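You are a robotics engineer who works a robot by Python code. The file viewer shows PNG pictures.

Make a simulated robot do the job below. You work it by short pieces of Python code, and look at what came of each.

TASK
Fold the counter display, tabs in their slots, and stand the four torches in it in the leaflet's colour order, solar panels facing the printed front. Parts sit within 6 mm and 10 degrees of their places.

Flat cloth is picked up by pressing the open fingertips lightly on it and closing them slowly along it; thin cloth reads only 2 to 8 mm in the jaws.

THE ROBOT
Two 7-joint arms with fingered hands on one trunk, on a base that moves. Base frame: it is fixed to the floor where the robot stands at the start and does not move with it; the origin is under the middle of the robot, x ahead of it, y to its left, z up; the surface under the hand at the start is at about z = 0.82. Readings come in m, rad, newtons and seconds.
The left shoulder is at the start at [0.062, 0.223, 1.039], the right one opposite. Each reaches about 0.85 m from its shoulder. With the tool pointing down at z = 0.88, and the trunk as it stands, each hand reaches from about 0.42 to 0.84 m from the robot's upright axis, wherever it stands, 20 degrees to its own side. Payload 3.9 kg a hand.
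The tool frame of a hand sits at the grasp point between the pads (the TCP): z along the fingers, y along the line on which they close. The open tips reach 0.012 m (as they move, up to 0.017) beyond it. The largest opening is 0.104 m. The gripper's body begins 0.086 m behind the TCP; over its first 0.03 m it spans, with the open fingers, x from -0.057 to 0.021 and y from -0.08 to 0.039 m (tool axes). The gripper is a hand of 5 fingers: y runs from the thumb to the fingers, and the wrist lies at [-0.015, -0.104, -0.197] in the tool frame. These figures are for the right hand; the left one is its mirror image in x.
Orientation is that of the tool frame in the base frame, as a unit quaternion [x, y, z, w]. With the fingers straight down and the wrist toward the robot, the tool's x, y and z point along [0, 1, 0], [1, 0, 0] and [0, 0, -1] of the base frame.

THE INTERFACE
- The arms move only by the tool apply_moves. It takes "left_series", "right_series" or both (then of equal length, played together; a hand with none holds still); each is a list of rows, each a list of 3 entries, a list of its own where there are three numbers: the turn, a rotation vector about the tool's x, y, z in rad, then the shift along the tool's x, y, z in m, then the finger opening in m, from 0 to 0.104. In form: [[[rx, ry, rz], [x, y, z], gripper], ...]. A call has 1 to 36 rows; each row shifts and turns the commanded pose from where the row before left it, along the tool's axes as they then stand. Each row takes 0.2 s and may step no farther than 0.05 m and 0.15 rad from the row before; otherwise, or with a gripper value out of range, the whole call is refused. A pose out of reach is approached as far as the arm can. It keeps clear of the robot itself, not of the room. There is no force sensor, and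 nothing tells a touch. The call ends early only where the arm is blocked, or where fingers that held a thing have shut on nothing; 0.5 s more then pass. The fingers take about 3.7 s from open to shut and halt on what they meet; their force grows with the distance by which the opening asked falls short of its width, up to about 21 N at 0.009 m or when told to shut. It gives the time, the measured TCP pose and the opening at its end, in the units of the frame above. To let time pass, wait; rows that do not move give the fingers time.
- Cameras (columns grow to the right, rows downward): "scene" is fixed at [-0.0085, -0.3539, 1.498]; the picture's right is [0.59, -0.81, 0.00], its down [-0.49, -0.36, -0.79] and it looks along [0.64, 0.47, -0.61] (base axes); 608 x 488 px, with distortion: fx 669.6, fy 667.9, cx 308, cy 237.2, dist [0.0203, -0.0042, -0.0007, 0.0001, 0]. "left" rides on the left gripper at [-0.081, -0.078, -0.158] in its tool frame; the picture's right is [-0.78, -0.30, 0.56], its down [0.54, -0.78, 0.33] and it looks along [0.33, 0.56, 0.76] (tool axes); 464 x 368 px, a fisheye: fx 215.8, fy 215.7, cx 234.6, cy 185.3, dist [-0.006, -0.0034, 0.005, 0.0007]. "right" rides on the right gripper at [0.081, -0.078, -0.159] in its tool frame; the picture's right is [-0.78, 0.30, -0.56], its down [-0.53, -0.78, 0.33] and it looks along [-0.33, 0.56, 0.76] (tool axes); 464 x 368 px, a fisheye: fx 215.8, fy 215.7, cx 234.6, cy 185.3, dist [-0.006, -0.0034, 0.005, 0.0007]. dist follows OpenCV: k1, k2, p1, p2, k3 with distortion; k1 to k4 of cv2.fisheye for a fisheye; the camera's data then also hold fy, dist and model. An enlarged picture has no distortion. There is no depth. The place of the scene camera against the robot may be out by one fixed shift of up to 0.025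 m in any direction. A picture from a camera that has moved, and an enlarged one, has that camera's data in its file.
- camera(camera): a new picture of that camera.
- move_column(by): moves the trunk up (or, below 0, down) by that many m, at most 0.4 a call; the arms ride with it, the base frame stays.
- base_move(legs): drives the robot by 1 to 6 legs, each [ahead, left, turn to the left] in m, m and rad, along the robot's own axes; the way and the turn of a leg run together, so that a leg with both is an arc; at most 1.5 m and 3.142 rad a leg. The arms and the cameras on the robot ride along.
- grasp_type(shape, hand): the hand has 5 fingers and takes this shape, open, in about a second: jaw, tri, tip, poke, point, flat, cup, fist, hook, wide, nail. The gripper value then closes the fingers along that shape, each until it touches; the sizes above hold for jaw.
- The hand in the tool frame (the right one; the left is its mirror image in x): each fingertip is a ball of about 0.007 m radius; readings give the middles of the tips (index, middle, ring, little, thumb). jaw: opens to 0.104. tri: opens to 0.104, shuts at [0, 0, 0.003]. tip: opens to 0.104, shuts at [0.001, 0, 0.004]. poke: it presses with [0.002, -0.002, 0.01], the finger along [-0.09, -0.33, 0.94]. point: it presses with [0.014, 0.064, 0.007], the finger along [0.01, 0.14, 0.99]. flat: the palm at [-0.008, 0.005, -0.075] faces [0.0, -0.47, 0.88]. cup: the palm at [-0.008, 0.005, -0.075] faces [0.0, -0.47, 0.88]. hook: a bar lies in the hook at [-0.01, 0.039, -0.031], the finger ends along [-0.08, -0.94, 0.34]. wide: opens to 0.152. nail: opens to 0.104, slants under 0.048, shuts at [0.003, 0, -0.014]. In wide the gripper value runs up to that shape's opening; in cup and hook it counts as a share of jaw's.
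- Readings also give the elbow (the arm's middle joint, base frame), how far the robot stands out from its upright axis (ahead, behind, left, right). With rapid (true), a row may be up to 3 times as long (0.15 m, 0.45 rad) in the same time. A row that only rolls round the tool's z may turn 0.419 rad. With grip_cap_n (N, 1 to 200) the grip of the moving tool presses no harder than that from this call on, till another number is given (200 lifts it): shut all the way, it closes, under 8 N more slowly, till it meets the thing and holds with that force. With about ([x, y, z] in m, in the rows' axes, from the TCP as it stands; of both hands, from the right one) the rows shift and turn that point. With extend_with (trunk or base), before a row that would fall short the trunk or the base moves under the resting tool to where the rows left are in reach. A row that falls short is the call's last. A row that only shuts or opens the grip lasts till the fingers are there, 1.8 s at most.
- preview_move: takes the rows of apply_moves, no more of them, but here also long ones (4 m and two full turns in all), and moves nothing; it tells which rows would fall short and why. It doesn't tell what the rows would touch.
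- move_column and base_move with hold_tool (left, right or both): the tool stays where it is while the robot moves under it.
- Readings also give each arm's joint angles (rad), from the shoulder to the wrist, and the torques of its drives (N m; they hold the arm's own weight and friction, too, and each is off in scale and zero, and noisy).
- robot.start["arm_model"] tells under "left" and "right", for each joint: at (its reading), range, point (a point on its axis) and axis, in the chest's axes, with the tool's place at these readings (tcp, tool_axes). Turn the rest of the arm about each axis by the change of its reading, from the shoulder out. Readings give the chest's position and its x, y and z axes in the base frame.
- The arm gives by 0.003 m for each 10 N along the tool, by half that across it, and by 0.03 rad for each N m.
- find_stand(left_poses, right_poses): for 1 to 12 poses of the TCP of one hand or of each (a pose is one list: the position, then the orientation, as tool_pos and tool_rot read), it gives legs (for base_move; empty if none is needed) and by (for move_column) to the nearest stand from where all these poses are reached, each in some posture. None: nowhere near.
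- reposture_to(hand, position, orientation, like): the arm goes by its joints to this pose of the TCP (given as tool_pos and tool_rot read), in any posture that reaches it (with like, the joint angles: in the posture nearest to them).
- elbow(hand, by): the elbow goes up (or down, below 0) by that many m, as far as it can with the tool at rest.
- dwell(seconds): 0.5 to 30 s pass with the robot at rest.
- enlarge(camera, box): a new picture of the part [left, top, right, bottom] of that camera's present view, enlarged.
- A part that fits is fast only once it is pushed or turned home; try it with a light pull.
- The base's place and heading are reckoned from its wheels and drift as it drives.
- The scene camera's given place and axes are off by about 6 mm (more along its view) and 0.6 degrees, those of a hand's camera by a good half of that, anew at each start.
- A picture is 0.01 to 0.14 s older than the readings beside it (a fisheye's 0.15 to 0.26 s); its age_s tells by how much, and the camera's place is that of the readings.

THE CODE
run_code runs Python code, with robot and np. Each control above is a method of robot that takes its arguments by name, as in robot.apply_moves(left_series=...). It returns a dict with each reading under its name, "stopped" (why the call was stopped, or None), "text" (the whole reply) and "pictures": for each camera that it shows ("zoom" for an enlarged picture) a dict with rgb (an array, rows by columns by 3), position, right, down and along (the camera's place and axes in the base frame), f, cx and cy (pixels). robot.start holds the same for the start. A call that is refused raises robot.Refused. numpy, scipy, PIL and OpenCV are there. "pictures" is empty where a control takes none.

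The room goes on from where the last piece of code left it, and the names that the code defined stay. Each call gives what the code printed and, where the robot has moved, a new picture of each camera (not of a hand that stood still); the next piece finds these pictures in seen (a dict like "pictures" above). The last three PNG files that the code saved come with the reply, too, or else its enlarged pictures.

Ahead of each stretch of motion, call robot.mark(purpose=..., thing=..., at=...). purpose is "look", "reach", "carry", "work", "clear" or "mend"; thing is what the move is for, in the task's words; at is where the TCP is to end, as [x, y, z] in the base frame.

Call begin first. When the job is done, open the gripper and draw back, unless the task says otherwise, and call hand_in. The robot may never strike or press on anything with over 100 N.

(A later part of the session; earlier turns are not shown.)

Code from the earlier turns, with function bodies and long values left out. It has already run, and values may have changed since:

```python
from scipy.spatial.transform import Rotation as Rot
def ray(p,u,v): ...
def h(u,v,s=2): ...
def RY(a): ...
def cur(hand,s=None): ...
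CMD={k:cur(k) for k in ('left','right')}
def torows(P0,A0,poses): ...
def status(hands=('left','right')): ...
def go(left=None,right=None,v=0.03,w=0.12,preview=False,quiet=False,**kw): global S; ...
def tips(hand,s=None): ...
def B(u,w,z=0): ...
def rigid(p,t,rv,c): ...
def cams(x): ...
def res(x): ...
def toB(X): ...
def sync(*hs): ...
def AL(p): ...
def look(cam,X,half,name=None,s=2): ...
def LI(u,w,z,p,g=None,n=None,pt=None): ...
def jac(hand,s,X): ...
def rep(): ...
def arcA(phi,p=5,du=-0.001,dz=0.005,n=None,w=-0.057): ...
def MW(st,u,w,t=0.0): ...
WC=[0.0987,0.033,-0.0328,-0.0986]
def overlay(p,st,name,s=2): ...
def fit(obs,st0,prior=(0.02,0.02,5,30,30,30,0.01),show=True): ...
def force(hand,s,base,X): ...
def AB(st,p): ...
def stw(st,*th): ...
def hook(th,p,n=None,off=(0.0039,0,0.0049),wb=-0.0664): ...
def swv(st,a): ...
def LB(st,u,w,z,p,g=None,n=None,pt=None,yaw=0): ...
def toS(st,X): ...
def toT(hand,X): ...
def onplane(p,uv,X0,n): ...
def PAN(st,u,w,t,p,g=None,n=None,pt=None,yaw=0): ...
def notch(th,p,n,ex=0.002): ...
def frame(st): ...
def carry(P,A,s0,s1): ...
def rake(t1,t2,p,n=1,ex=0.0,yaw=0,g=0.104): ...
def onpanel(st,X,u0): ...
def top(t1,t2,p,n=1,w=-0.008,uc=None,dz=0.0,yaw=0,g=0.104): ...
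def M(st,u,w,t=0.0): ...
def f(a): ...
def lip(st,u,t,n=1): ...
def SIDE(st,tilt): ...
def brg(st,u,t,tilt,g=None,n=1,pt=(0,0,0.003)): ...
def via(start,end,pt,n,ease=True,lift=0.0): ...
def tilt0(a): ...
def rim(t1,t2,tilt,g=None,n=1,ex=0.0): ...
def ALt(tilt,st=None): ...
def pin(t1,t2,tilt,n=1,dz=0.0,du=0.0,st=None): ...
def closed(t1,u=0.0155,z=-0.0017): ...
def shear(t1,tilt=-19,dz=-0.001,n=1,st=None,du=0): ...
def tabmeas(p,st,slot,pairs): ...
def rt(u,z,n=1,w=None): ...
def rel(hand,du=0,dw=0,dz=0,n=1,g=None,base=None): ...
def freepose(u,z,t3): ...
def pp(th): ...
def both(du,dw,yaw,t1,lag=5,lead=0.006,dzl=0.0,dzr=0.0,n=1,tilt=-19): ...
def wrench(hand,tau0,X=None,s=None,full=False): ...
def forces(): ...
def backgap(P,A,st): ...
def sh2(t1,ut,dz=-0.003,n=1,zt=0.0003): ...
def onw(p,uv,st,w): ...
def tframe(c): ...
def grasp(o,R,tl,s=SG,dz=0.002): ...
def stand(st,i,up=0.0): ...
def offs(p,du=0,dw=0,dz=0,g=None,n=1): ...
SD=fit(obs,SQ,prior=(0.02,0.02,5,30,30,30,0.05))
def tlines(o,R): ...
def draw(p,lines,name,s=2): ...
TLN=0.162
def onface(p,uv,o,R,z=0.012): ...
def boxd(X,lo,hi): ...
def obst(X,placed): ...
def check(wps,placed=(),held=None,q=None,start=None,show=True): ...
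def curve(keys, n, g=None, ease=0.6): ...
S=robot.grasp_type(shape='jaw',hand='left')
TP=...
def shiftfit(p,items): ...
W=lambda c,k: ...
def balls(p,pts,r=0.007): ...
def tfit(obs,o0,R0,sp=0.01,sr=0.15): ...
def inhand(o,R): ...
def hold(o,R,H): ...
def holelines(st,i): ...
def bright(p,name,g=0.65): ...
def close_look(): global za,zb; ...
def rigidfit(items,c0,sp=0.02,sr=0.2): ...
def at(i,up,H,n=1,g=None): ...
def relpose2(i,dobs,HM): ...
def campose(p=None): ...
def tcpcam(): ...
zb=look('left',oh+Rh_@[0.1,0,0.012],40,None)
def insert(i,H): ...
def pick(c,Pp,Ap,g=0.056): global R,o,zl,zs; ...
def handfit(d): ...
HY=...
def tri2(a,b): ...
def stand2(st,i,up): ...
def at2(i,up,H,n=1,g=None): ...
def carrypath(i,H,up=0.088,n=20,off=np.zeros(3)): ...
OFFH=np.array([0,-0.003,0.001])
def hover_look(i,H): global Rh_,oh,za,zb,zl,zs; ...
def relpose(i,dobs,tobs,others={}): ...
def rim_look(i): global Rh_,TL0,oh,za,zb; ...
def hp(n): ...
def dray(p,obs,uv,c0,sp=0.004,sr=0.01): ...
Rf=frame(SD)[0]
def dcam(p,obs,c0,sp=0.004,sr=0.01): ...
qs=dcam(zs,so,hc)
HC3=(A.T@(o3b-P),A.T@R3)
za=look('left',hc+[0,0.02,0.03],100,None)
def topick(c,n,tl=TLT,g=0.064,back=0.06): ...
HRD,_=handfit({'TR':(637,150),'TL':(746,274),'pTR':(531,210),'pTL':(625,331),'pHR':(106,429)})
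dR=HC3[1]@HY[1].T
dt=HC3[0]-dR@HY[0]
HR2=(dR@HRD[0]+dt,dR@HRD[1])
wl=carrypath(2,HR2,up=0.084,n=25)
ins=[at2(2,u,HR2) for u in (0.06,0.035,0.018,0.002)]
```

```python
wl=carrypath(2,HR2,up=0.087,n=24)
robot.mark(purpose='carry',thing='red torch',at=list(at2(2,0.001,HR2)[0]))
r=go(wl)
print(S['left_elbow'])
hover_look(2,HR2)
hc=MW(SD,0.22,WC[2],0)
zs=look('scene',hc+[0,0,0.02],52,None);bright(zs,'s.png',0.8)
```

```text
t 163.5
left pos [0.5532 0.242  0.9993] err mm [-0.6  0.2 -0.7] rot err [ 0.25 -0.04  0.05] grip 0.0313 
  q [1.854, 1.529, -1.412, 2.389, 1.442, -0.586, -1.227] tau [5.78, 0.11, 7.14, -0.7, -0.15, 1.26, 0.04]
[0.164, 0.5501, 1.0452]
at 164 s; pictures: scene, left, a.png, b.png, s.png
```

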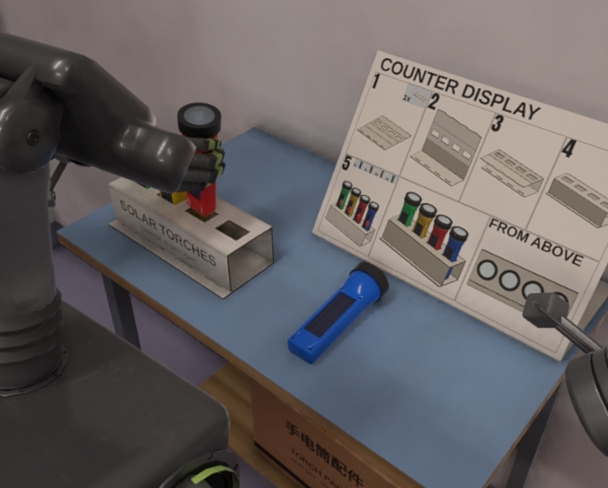

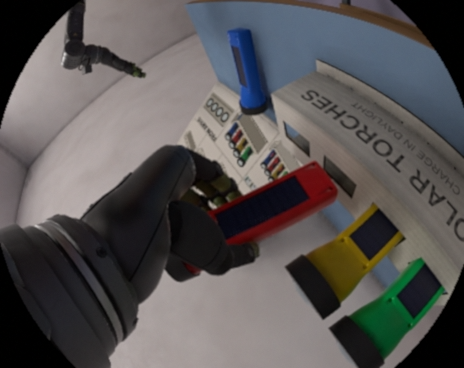

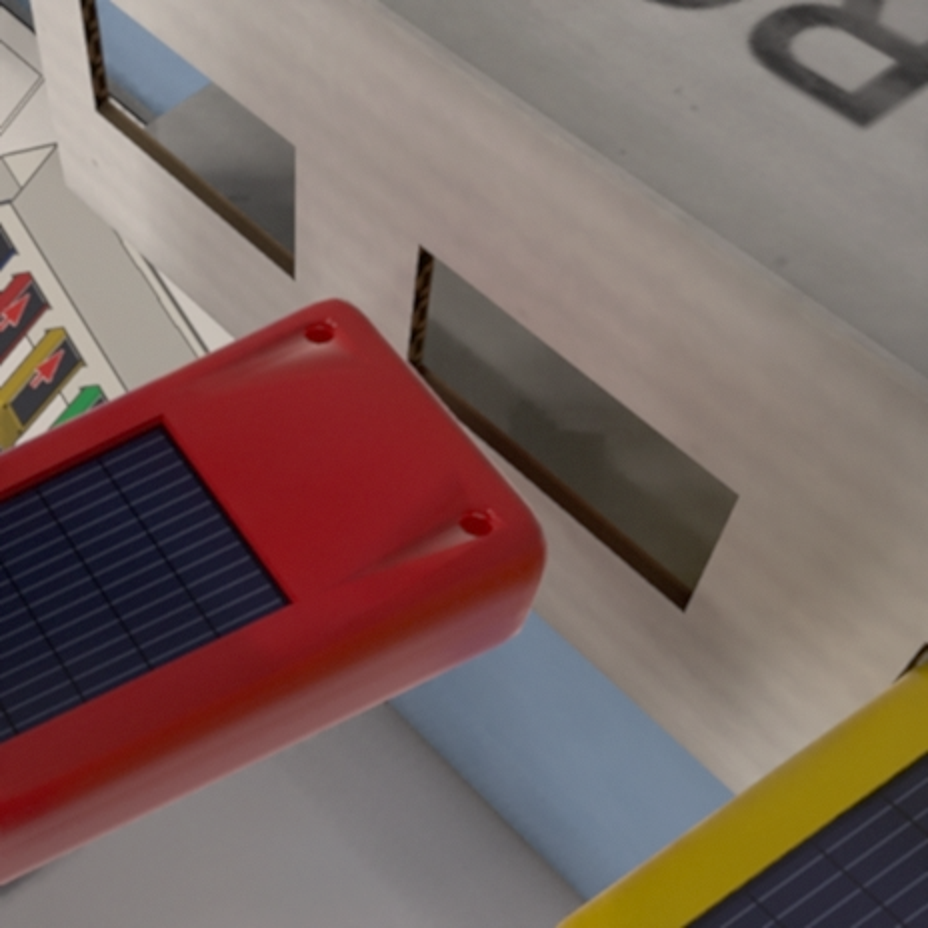

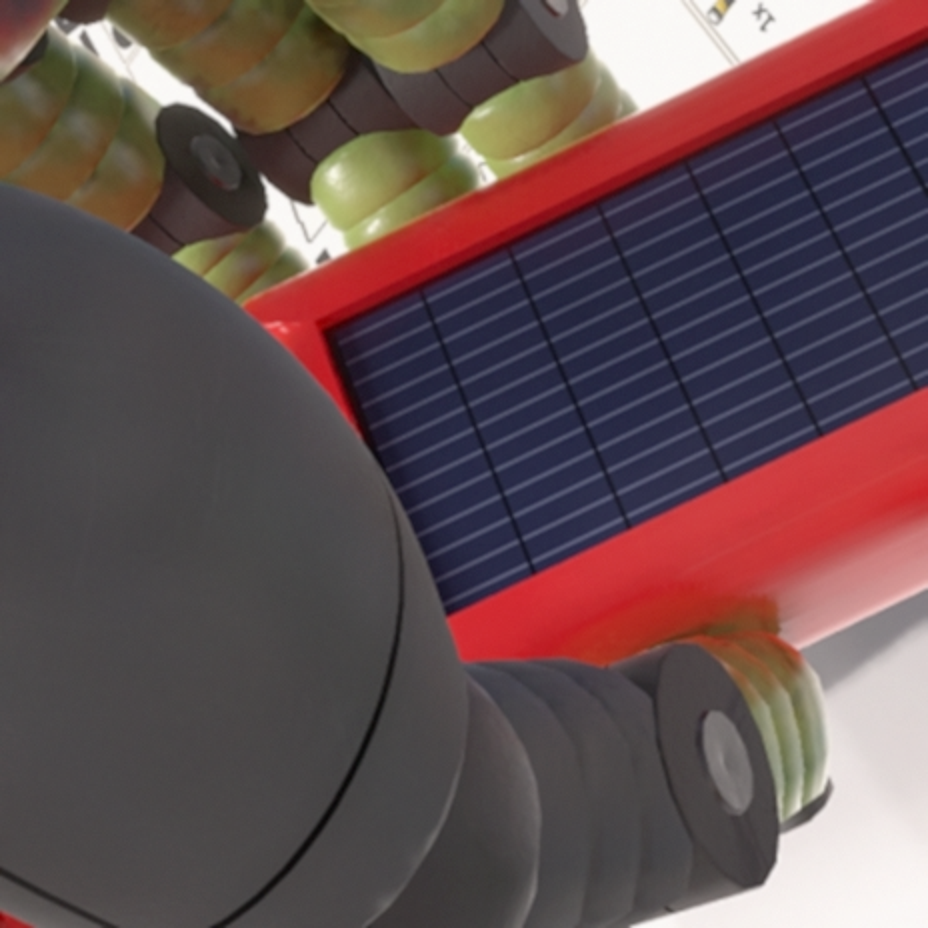

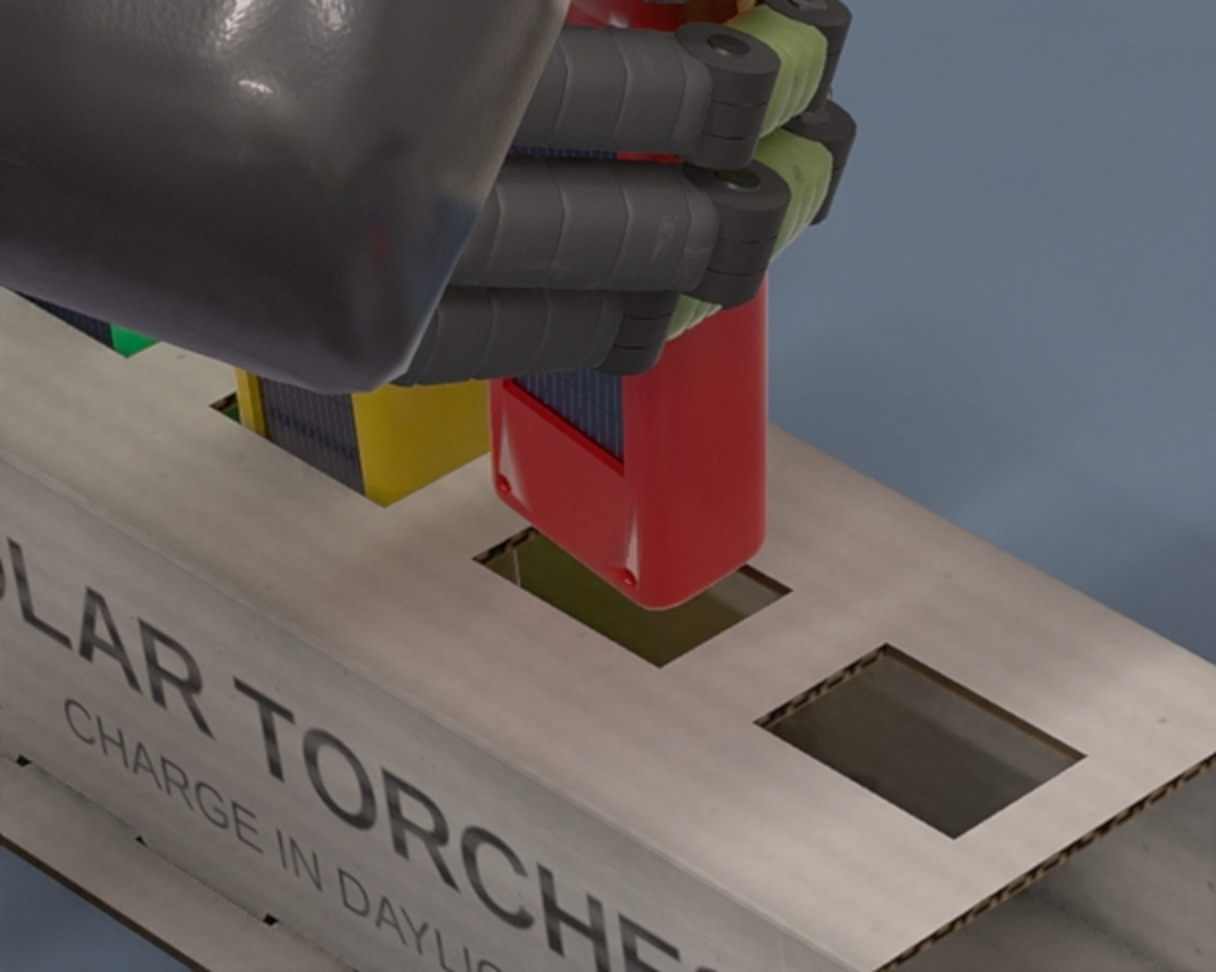

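```python
def dcams(ps,obs,c0,sp=0.004,sr=0.01):
    t,Rr=rigidfit([(ps[0],hp(n),v) for n,v in obs.items()],c0,sp,sr);out=[]
    for p in ps:
        q=dict(p);q['position']=c0+Rr.T@(np.array(p['position'])-c0-t)
        for k in ('right','down','along'): q[k]=Rr.T@np.array(p[k])
        out.append(q)
    return out
def both(i,H,so,lo,ts,ta,tb):
    global qs,qa,qb
    qs,=dcams([zs],so,hc);qa,qb=dcams([za,zb],lo,hc)
    P,A=CMD['left'];o_,R_=P+A@H[0],A@H[1]
    t,Rr=rigidfit([(q,o_+R_@TP[n],uv) for q,d in ((qs,ts),(qa,ta),(qb,tb)) for n,uv in d.items()],o_)
    o_,R_=o_+t,Rr@R_
    draw(qs,tlines(o_,R_)+holelines(SD,i)+tlines(*stand(SD,i-1)),'s.png');draw(qa,tlines(o_,R_)+holelines(SD,i),'a.png')
    return (A.T@(o_-P),A.T@R_)
so={'h2FL':(208,405),'h2FR':(386,506),'h3FL':(472,559),'h3FR':(661,666),'h3NR':(793,590),'h4FL':(753,723),'h4NL':(886,643),'h4NR':(1086,756),'h4FR':(955,838)}
lo={'h3FR':(420,245),'h3FL':(739,496),'h3NL':(685,611),'h4FL':(295,148),'h4NL':(295,280),'h4NR':(96,109)}
HR3=both(2,HR2,so,lo,{'TL':(503,487),'TR':(628,578),'pTR':(624,474)},{'TR':(319,332),'TL':(476,523),'pTR':(161,416),'pTL':(291,603)},{'pHR':(316,321)})
P,A=CMD['left']
z2=look('scene',hc+[0,0,0.09],75,None);q2=dcams([zs,z2],so,hc)[1];draw(q2,tlines(P+A@HR3[0],A@HR3[1]),'d.png')
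```

```text
res px [1.  1.6 0.9 1.8 1.  1.2 1.  0.8 1.4] 
 shift mm [ 1.3 -0.2  0.5] deg [ 0.17  0.86 -0.4 ] +- [1.54 1.69 1.64 0.19 0.36 0.18]
 res px [1.  0.7 1.1 1.4 0.5 1.3] 
 shift mm [ 0.5 -2.6  0.7] deg [ 0.11  1.01 -0.42] +- [0.62 0.31 0.36 0.18 0.33 0.23]
 res px [4.9 3.3 4.6 3.8 2.4 2.1 3.9 4.1] 
 shift mm [-2.9 -1.5 -1.4] deg [-0.69  0.34 -0.45] +- [0.17 0.17 0.09 0.19 0.32 0.49]
 res px [1.  1.6 0.9 1.8 1.  1.2 1.  0.8 1.4] 
 shift mm [ 1.3 -0.2  0.5] deg [ 0.17  0.86 -0.4 ] +- [1.54 1.69 1.64 0.19 0.36 0.18]
at 164 s; pictures: s.png, a.png, d.png
```

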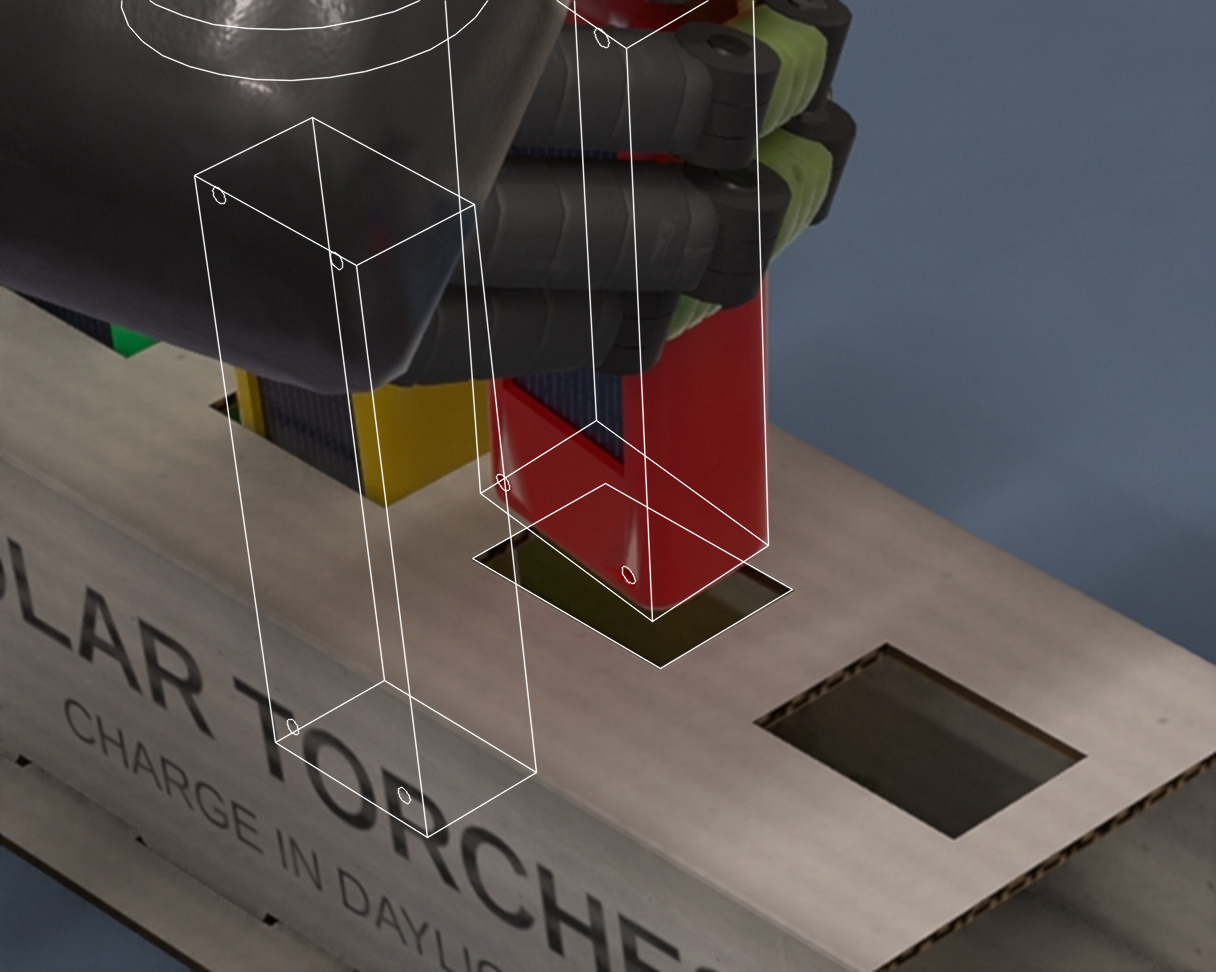

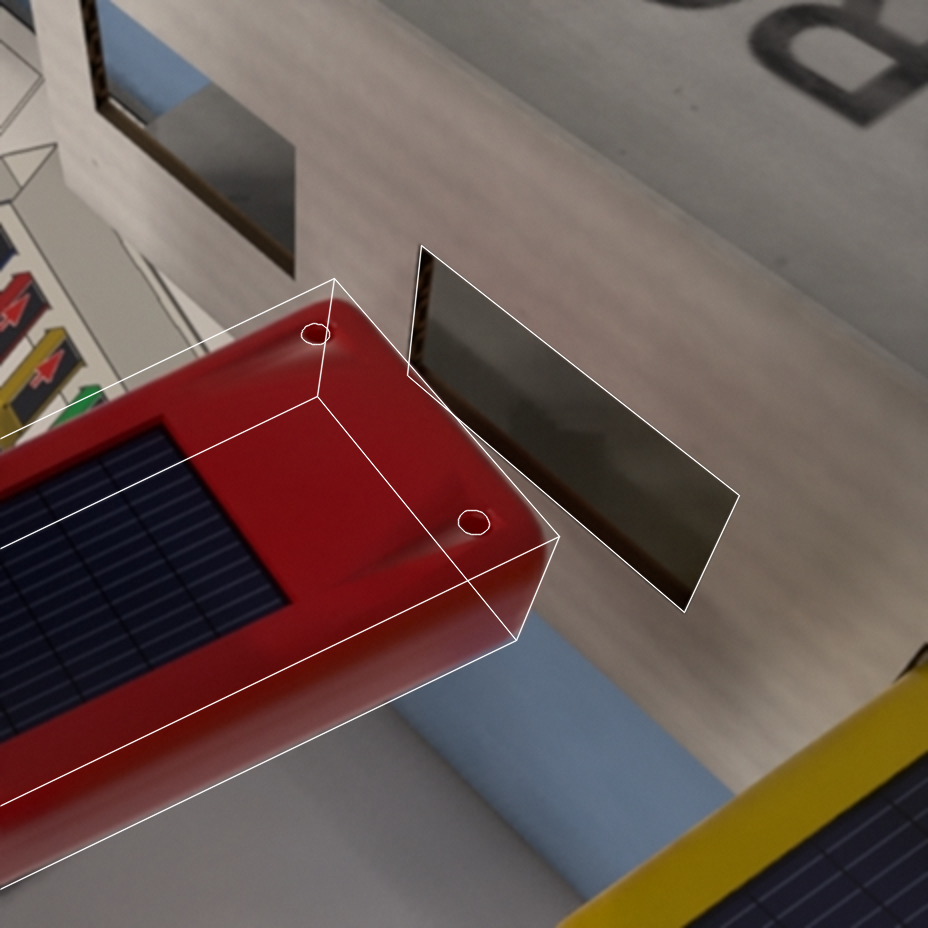

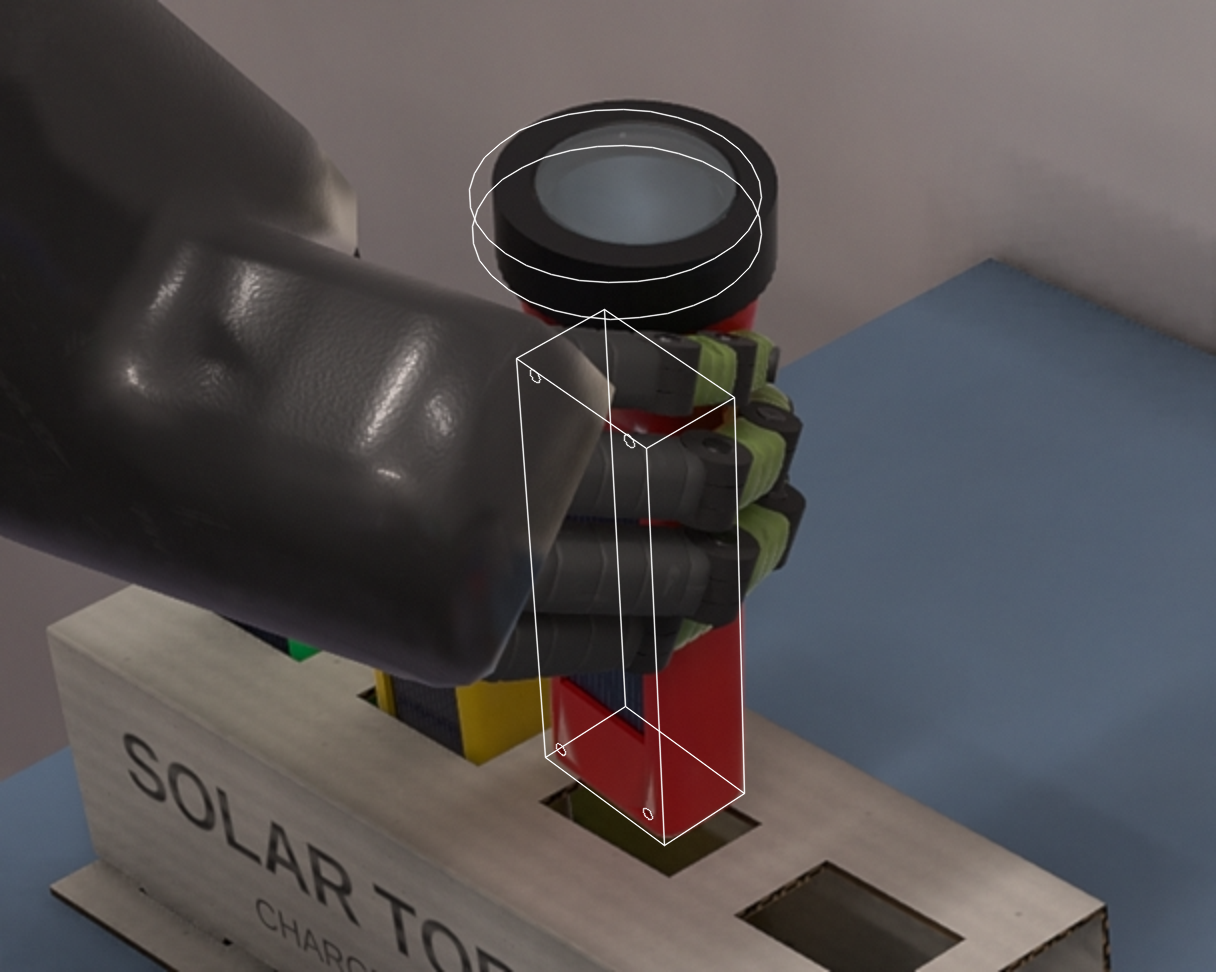

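```python
TP['lens']=[TLN,0,0]
def refit(H,items):
    P,A=CMD['left'];o_,R_=P+A@H[0],A@H[1]
    t,Rr=rigidfit([(q,o_+R_@TP[n],uv) for q,d in items for n,uv in d.items()],o_)
    o_,R_=o_+t,Rr@R_;print('tail',toS(SD,o_),'lean',np.degrees(Rot.from_matrix(Rf.T@R_@RY(-90).T).as_rotvec()))
    return (A.T@(o_-P),A.T@R_)
HR4=refit(HR3,[(qs,{'TL':(503,487),'TR':(628,578)}),(qa,{'TR':(319,332),'TL':(476,523)}),(q2,{'lens':(635,182)})])
print(toS(SD,stand2(SD,2,0.087)[0]))
for n,a,b in (('TL',(503,487),(476,523)),('TR',(628,578),(319,332)),('pTR',(624,474),(161,416))):
    X,e=tri2(ray(qa,*h(*b)),ray(qs,*h(*a)));print(n,toS(SD,X),e,(A@HR4[1]).T@(X-P-A@HR4[0]))
draw(qs,tlines(P+A@HR4[0],A@HR4[1])+holelines(SD,2),'s.png');draw(qa,tlines(P+A@HR4[0],A@HR4[1]),'a.png');draw(qb,tlines(P+A@HR4[0],A@HR4[1]),'b.png')
```

```text
res px [2.8 1.4 0.9 2.9 0.6] 
 shift mm [-0.2 -0.  -1. ] deg [-0.28  2.42 -0.29] +- [0.19 0.19 0.15 0.18 0.21 0.63]
tail [ 0.0549 -0.0372  0.0843] lean [ 7.8141 -1.8689 -0.8939]
[ 0.0578 -0.0356  0.0867]
TL [ 0.0429 -0.0234  0.0922] 0.0007685210671435634 [0.0063 0.0146 0.012 ]
TR [ 0.0426 -0.0522  0.0877] 0.0001582282840567897 [ 0.0059 -0.0145  0.0119]
pTR [ 0.0418 -0.0546  0.1083] 0.00034808564425393355 [ 0.0266 -0.0141  0.012 ]
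at 164 s; pictures: s.png, a.png, b.png
```

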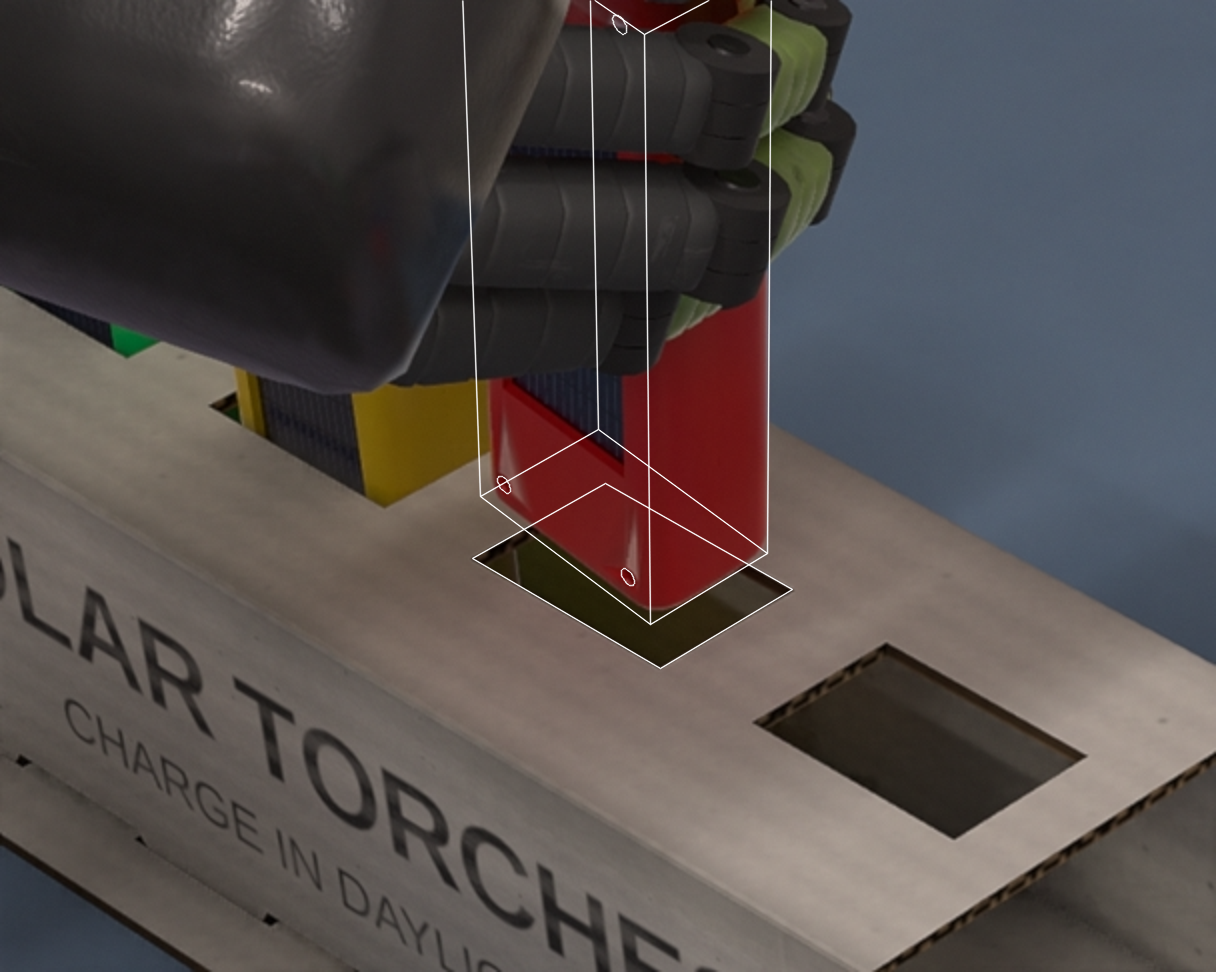

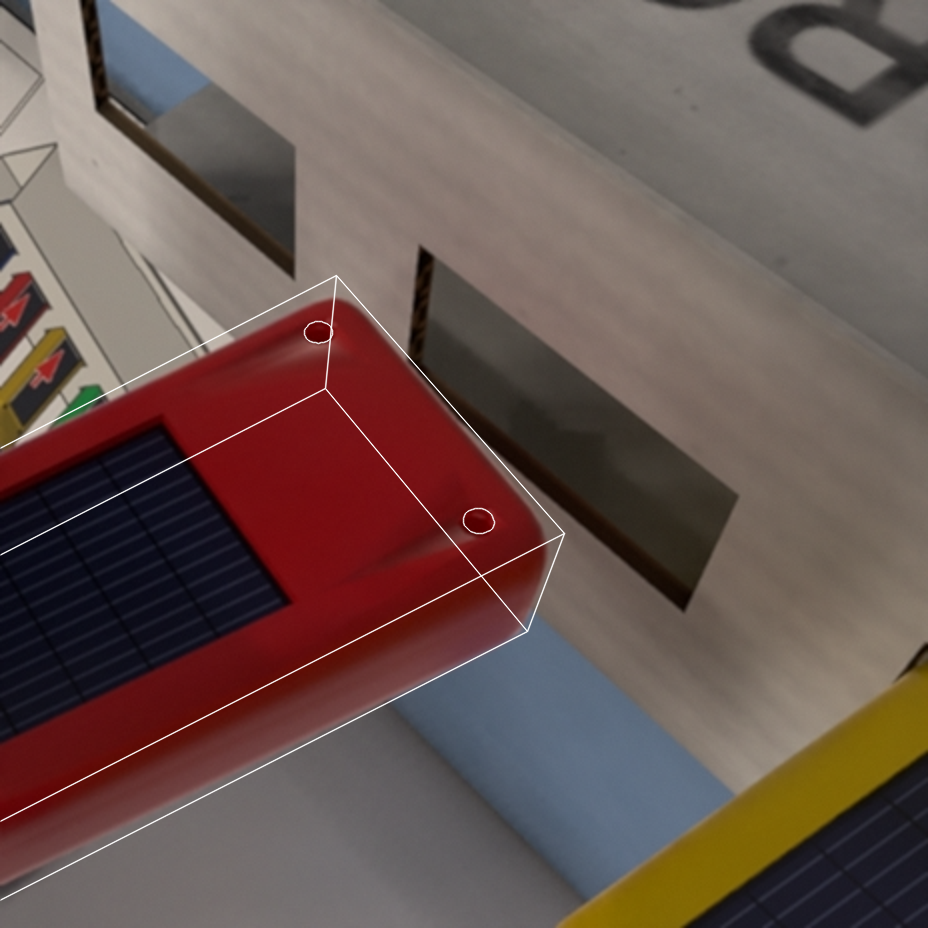

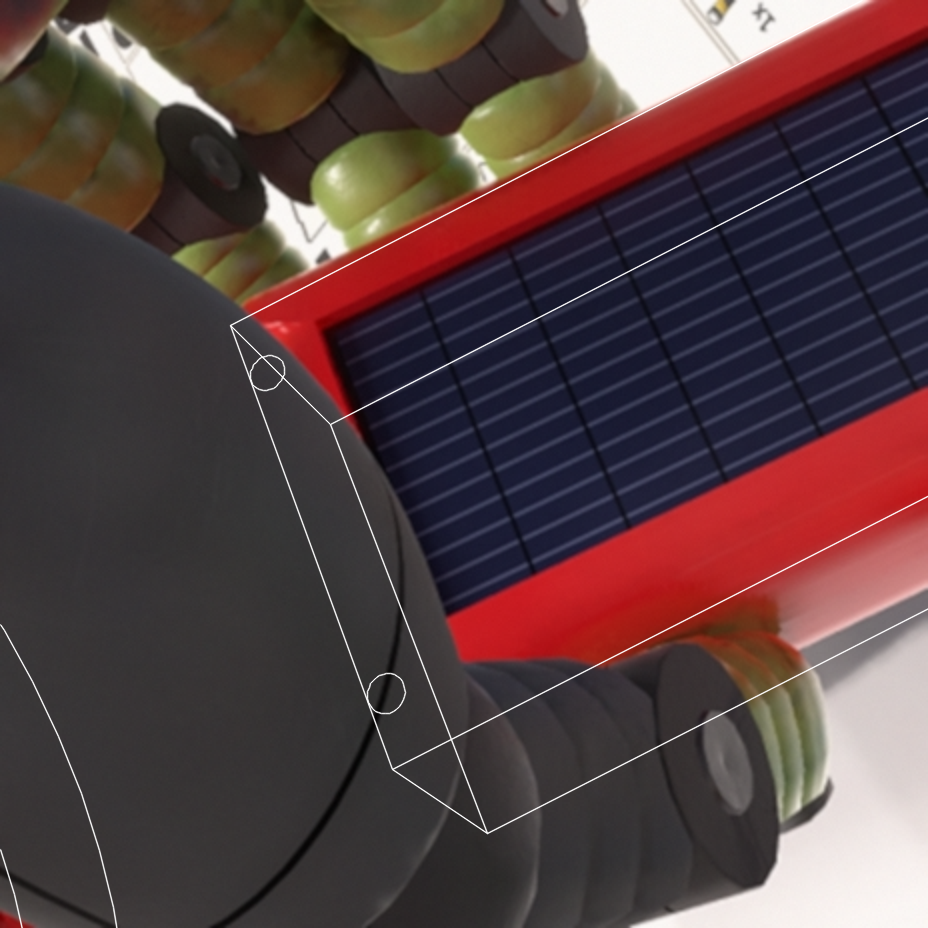

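```python
def mkH(tail,lean):
    P,A=CMD['left'];o_=stand(SD,2)[0];o_=o_+Rf@(np.array(tail)-toS(SD,o_));R_=Rf@Rot.from_rotvec(np.radians(lean)).as_matrix()@RY(-90)
    return (A.T@(o_-P),A.T@R_)
HR5=mkH([0.0552,-0.0372,0.0848],[8.4,-2.5,-0.7])
TL0=np.array(S['left_joint torques'])
r=go([at2(2,0.081,HR5),at2(2,0.076,HR5),at2(2,0.0705,HR5)])
print(wrench('left',TL0)[0])
zs=look('scene',hc+[0,0,0.02],52,None);bright(zs,'s.png',0.8)
za=look('left',hc+[0,-0.005,0.006],48,None);bright(za,'a.png',0.8)
```

```text
t 164.5
left pos [0.5555 0.2438 0.9838] err mm [ 0.8 -1.2 -1.5] rot err [ 0.22 -0.06 -0.24] grip 0.0313 
  q [1.803, 1.55, -1.445, 2.409, 1.321, -0.513, -1.197] tau [5.62, 0.28, 6.98, -0.57, -0.23, 1.24, 0.05]
[-0.6796  0.324  -0.2396]
at 165 s; pictures: scene, left, s.png, a.png
```

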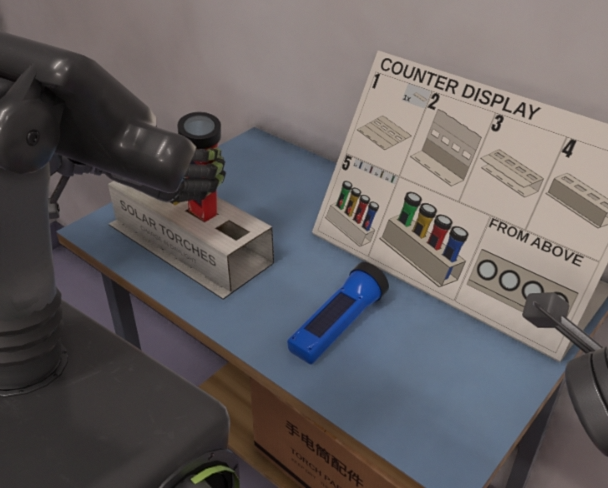

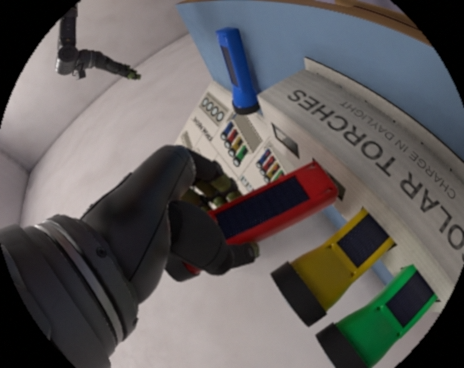

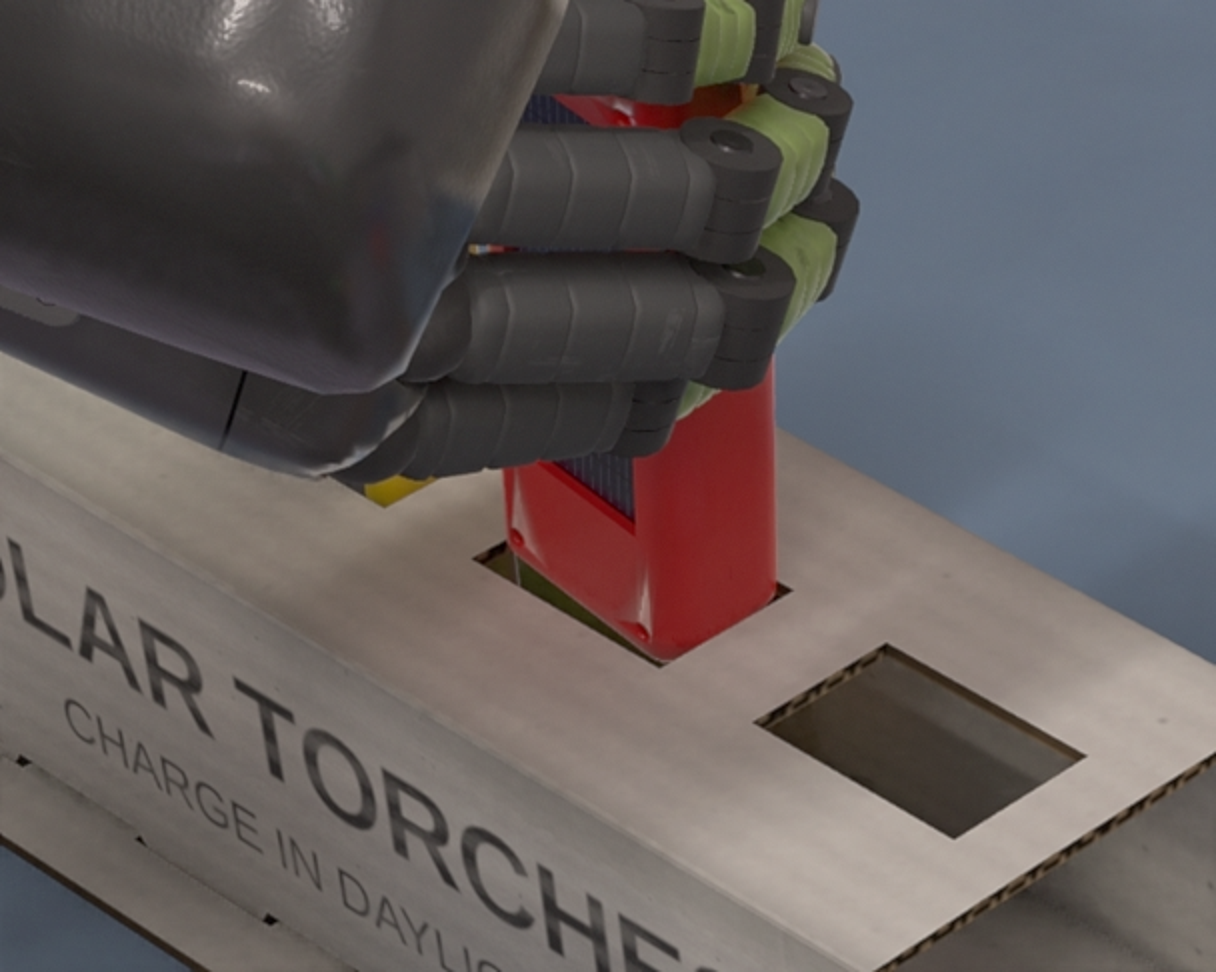

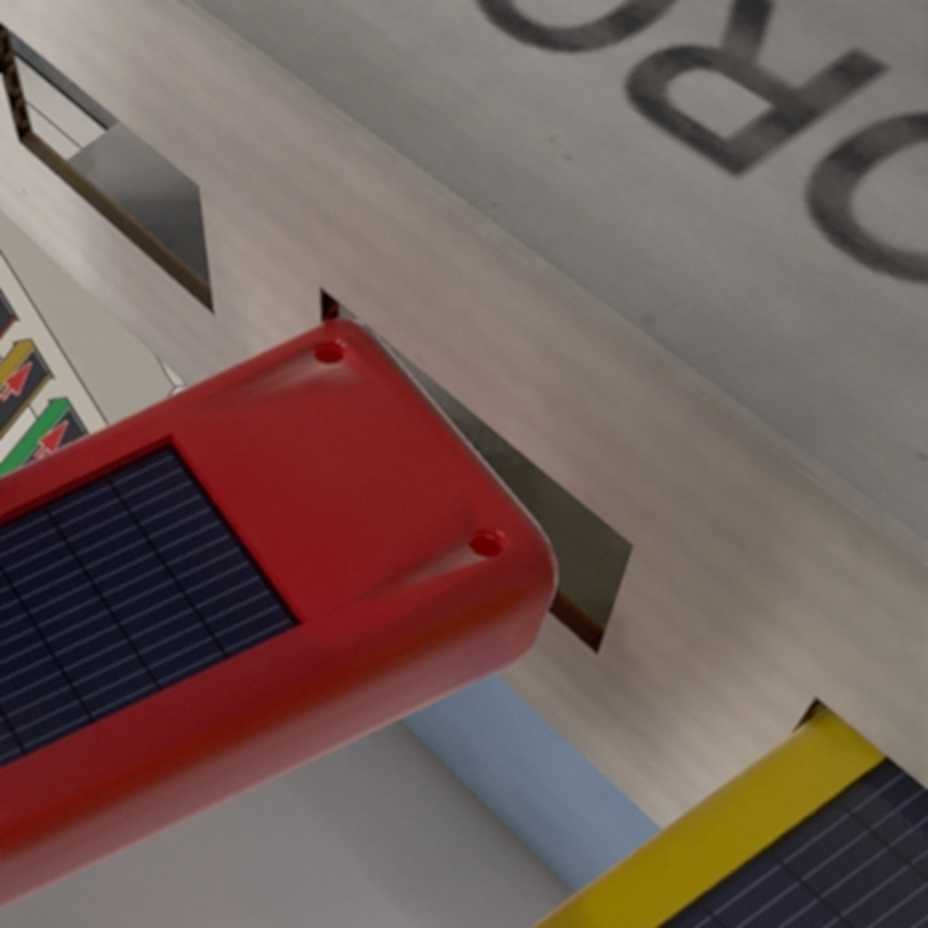

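```python
lo={'h3FR':(320,287),'h3FL':(633,546),'h3NL':(598,654),'h4FL':(199,185),'h4NL':(214,314),'h4NR':(20,139)}
qs,=dcams([zs],so,hc);qa,=dcams([za],lo,hc)
o_,R_=stand2(SD,2,0.0705)
for n,a,b in (('TL',(516,539),(486,544)),('TR',(641,632),(329,351))):
    X,e=tri2(ray(qa,*h(*b)),ray(qs,*h(*a)));print(n,toS(SD,X),e,toS(SD,X)-toS(SD,o_+R_@TP[n]))
```

```text
res px [1.  1.6 0.9 1.8 1.  1.2 1.  0.8 1.4] 
 shift mm [ 1.3 -0.2  0.5] deg [ 0.17  0.86 -0.4 ] +- [1.54 1.69 1.64 0.19 0.36 0.18]
 res px [1.5 0.6 1.2 0.5 0.3 1.2] 
 shift mm [ 0.7 -2.4 -1. ] deg [ 0.31  0.98 -0.24] +- [0.6  0.31 0.29 0.16 0.31 0.23]
TL [ 0.047  -0.0201  0.0795] 0.0015758872026169757 [ 0.0003 -0.0006  0.0018]
TR [ 0.0471 -0.0488  0.0747] 0.0012794852508719464 [ 0.0004 -0.0007  0.0015]
at 165 s; pictures: none, as the robot has not moved
```

```python
def sh(w,d): return (w[0]+Rf@d,)+tuple(w[1:])
wl=[sh(at2(2,u,HR5),[0,0.0006,0]) for u in (0.063,0.05,0.036,0.026,0.018,0.011,0.005,0.002)]
r=go(wl)
print(wrench('left',TL0)[0]);TL1=np.array(S['left_joint torques'])
zs=look('scene',hc+[0,-0.03,0.0],85,None);bright(zs,'s.png',0.8)
za=look('left',hc+[0,0.02,0.03],100,None);bright(za,'a.png',0.8)
```

```text
t 166.4
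left pos [0.5626 0.26   0.9169] err mm [-0.6 -0.1 -1.6] rot err [ 0.19  0.23 -0.32] grip 0.0313 
  q [1.642, 1.587, -1.555, 2.318, 1.511, -0.264, -1.422] tau [5.58, 1.24, 7.28, 1.3, -0.04, 1.37, 0.13]
[-8.9739  1.8375  2.5768]
at 166 s; pictures: scene, left, s.png, a.png
```

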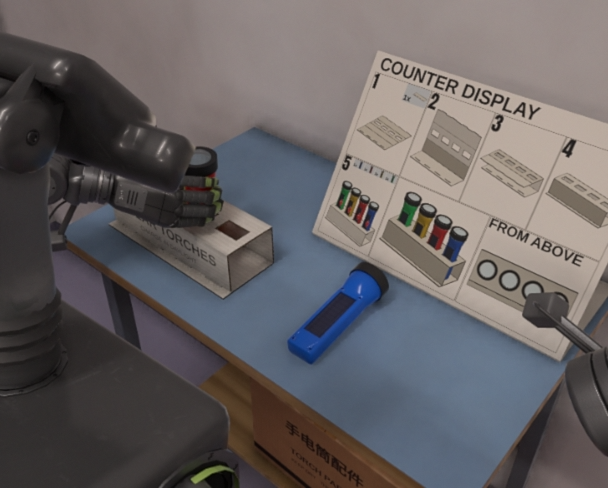

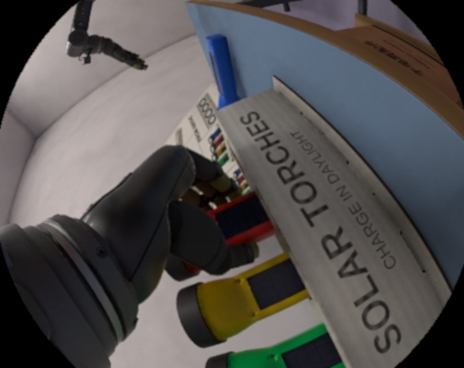

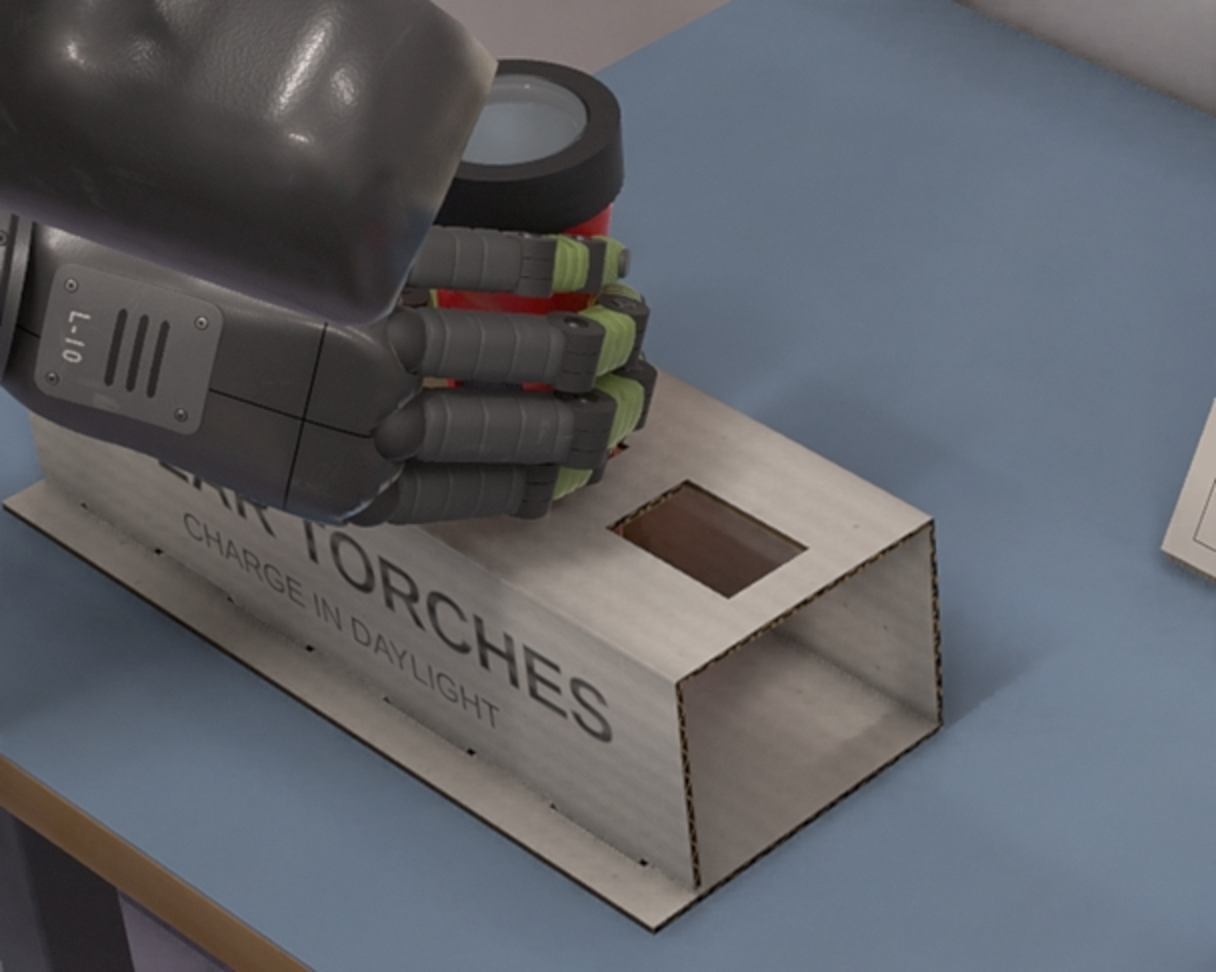

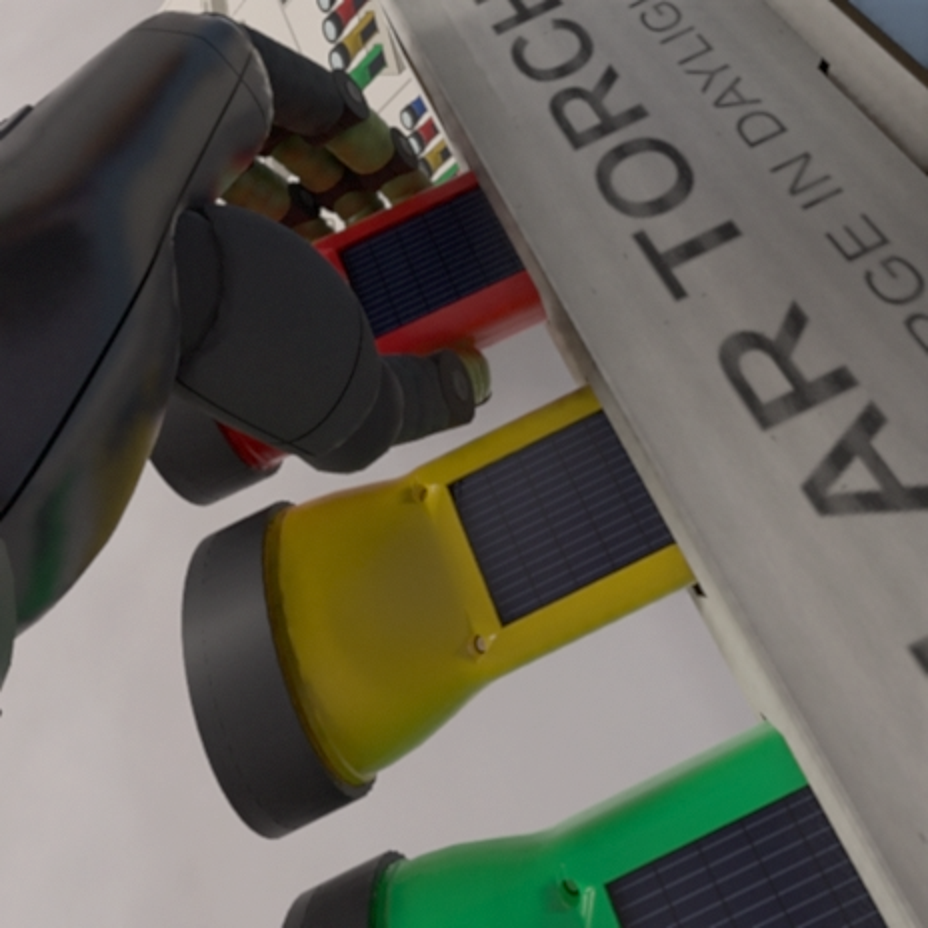

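```python
r=go([sh(at2(2,-0.0012,HR5),[0,0.0006,0])])
print(wrench('left',TL1)[0])
P,A=CMD['left']
robot.mark(purpose='clear',thing='red torch',at=list(P+Rf@[-0.055,-0.012,0.010]))
r=go([(None,None,0.048,1)])
print(S['left_fingertips'],S['left_elbow'])
zs=look('scene',hc+[0,-0.03,0.0],85,None);bright(zs,'s.png',0.8)
za=look('left',hc+[0,0.02,0.03],100,None);bright(za,'a.png',0.8)
```

```text
t 167.0
left pos [0.5624 0.26   0.9162] err mm [-0.8 -0.1  0.9] rot err [ 0.19  0.08 -0.33] grip 0.0314 
  q [1.637, 1.587, -1.559, 2.316, 1.511, -0.257, -1.428] tau [4.9, 1.57, 6.85, 1.19, 0.12, 0.94, 0.09]
[-0.8563  0.7463 -1.1318]
t 168.6
left pos [0.5622 0.2594 0.9143] err mm [-1.  -0.7 -1. ] rot err [ 0.35  0.23 -0.35] grip 0.047 
  q [1.635, 1.587, -1.559, 2.316, 1.506, -0.255, -1.422] tau [5.51, 1.88, 6.98, 0.96, 0.07, 1.16, 0.11]
[[-0.0066, 0.0297, 0.0043], [0.0109, 0.0307, 0.0049], [0.0275, 0.0308, 0.0001], [0.0436, 0.0338, -0.0117], [-0.0001, -0.032, 0.0026]] [0.1475, 0.5509, 1.0396]
at 169 s; pictures: scene, left, s.png, a.png
```

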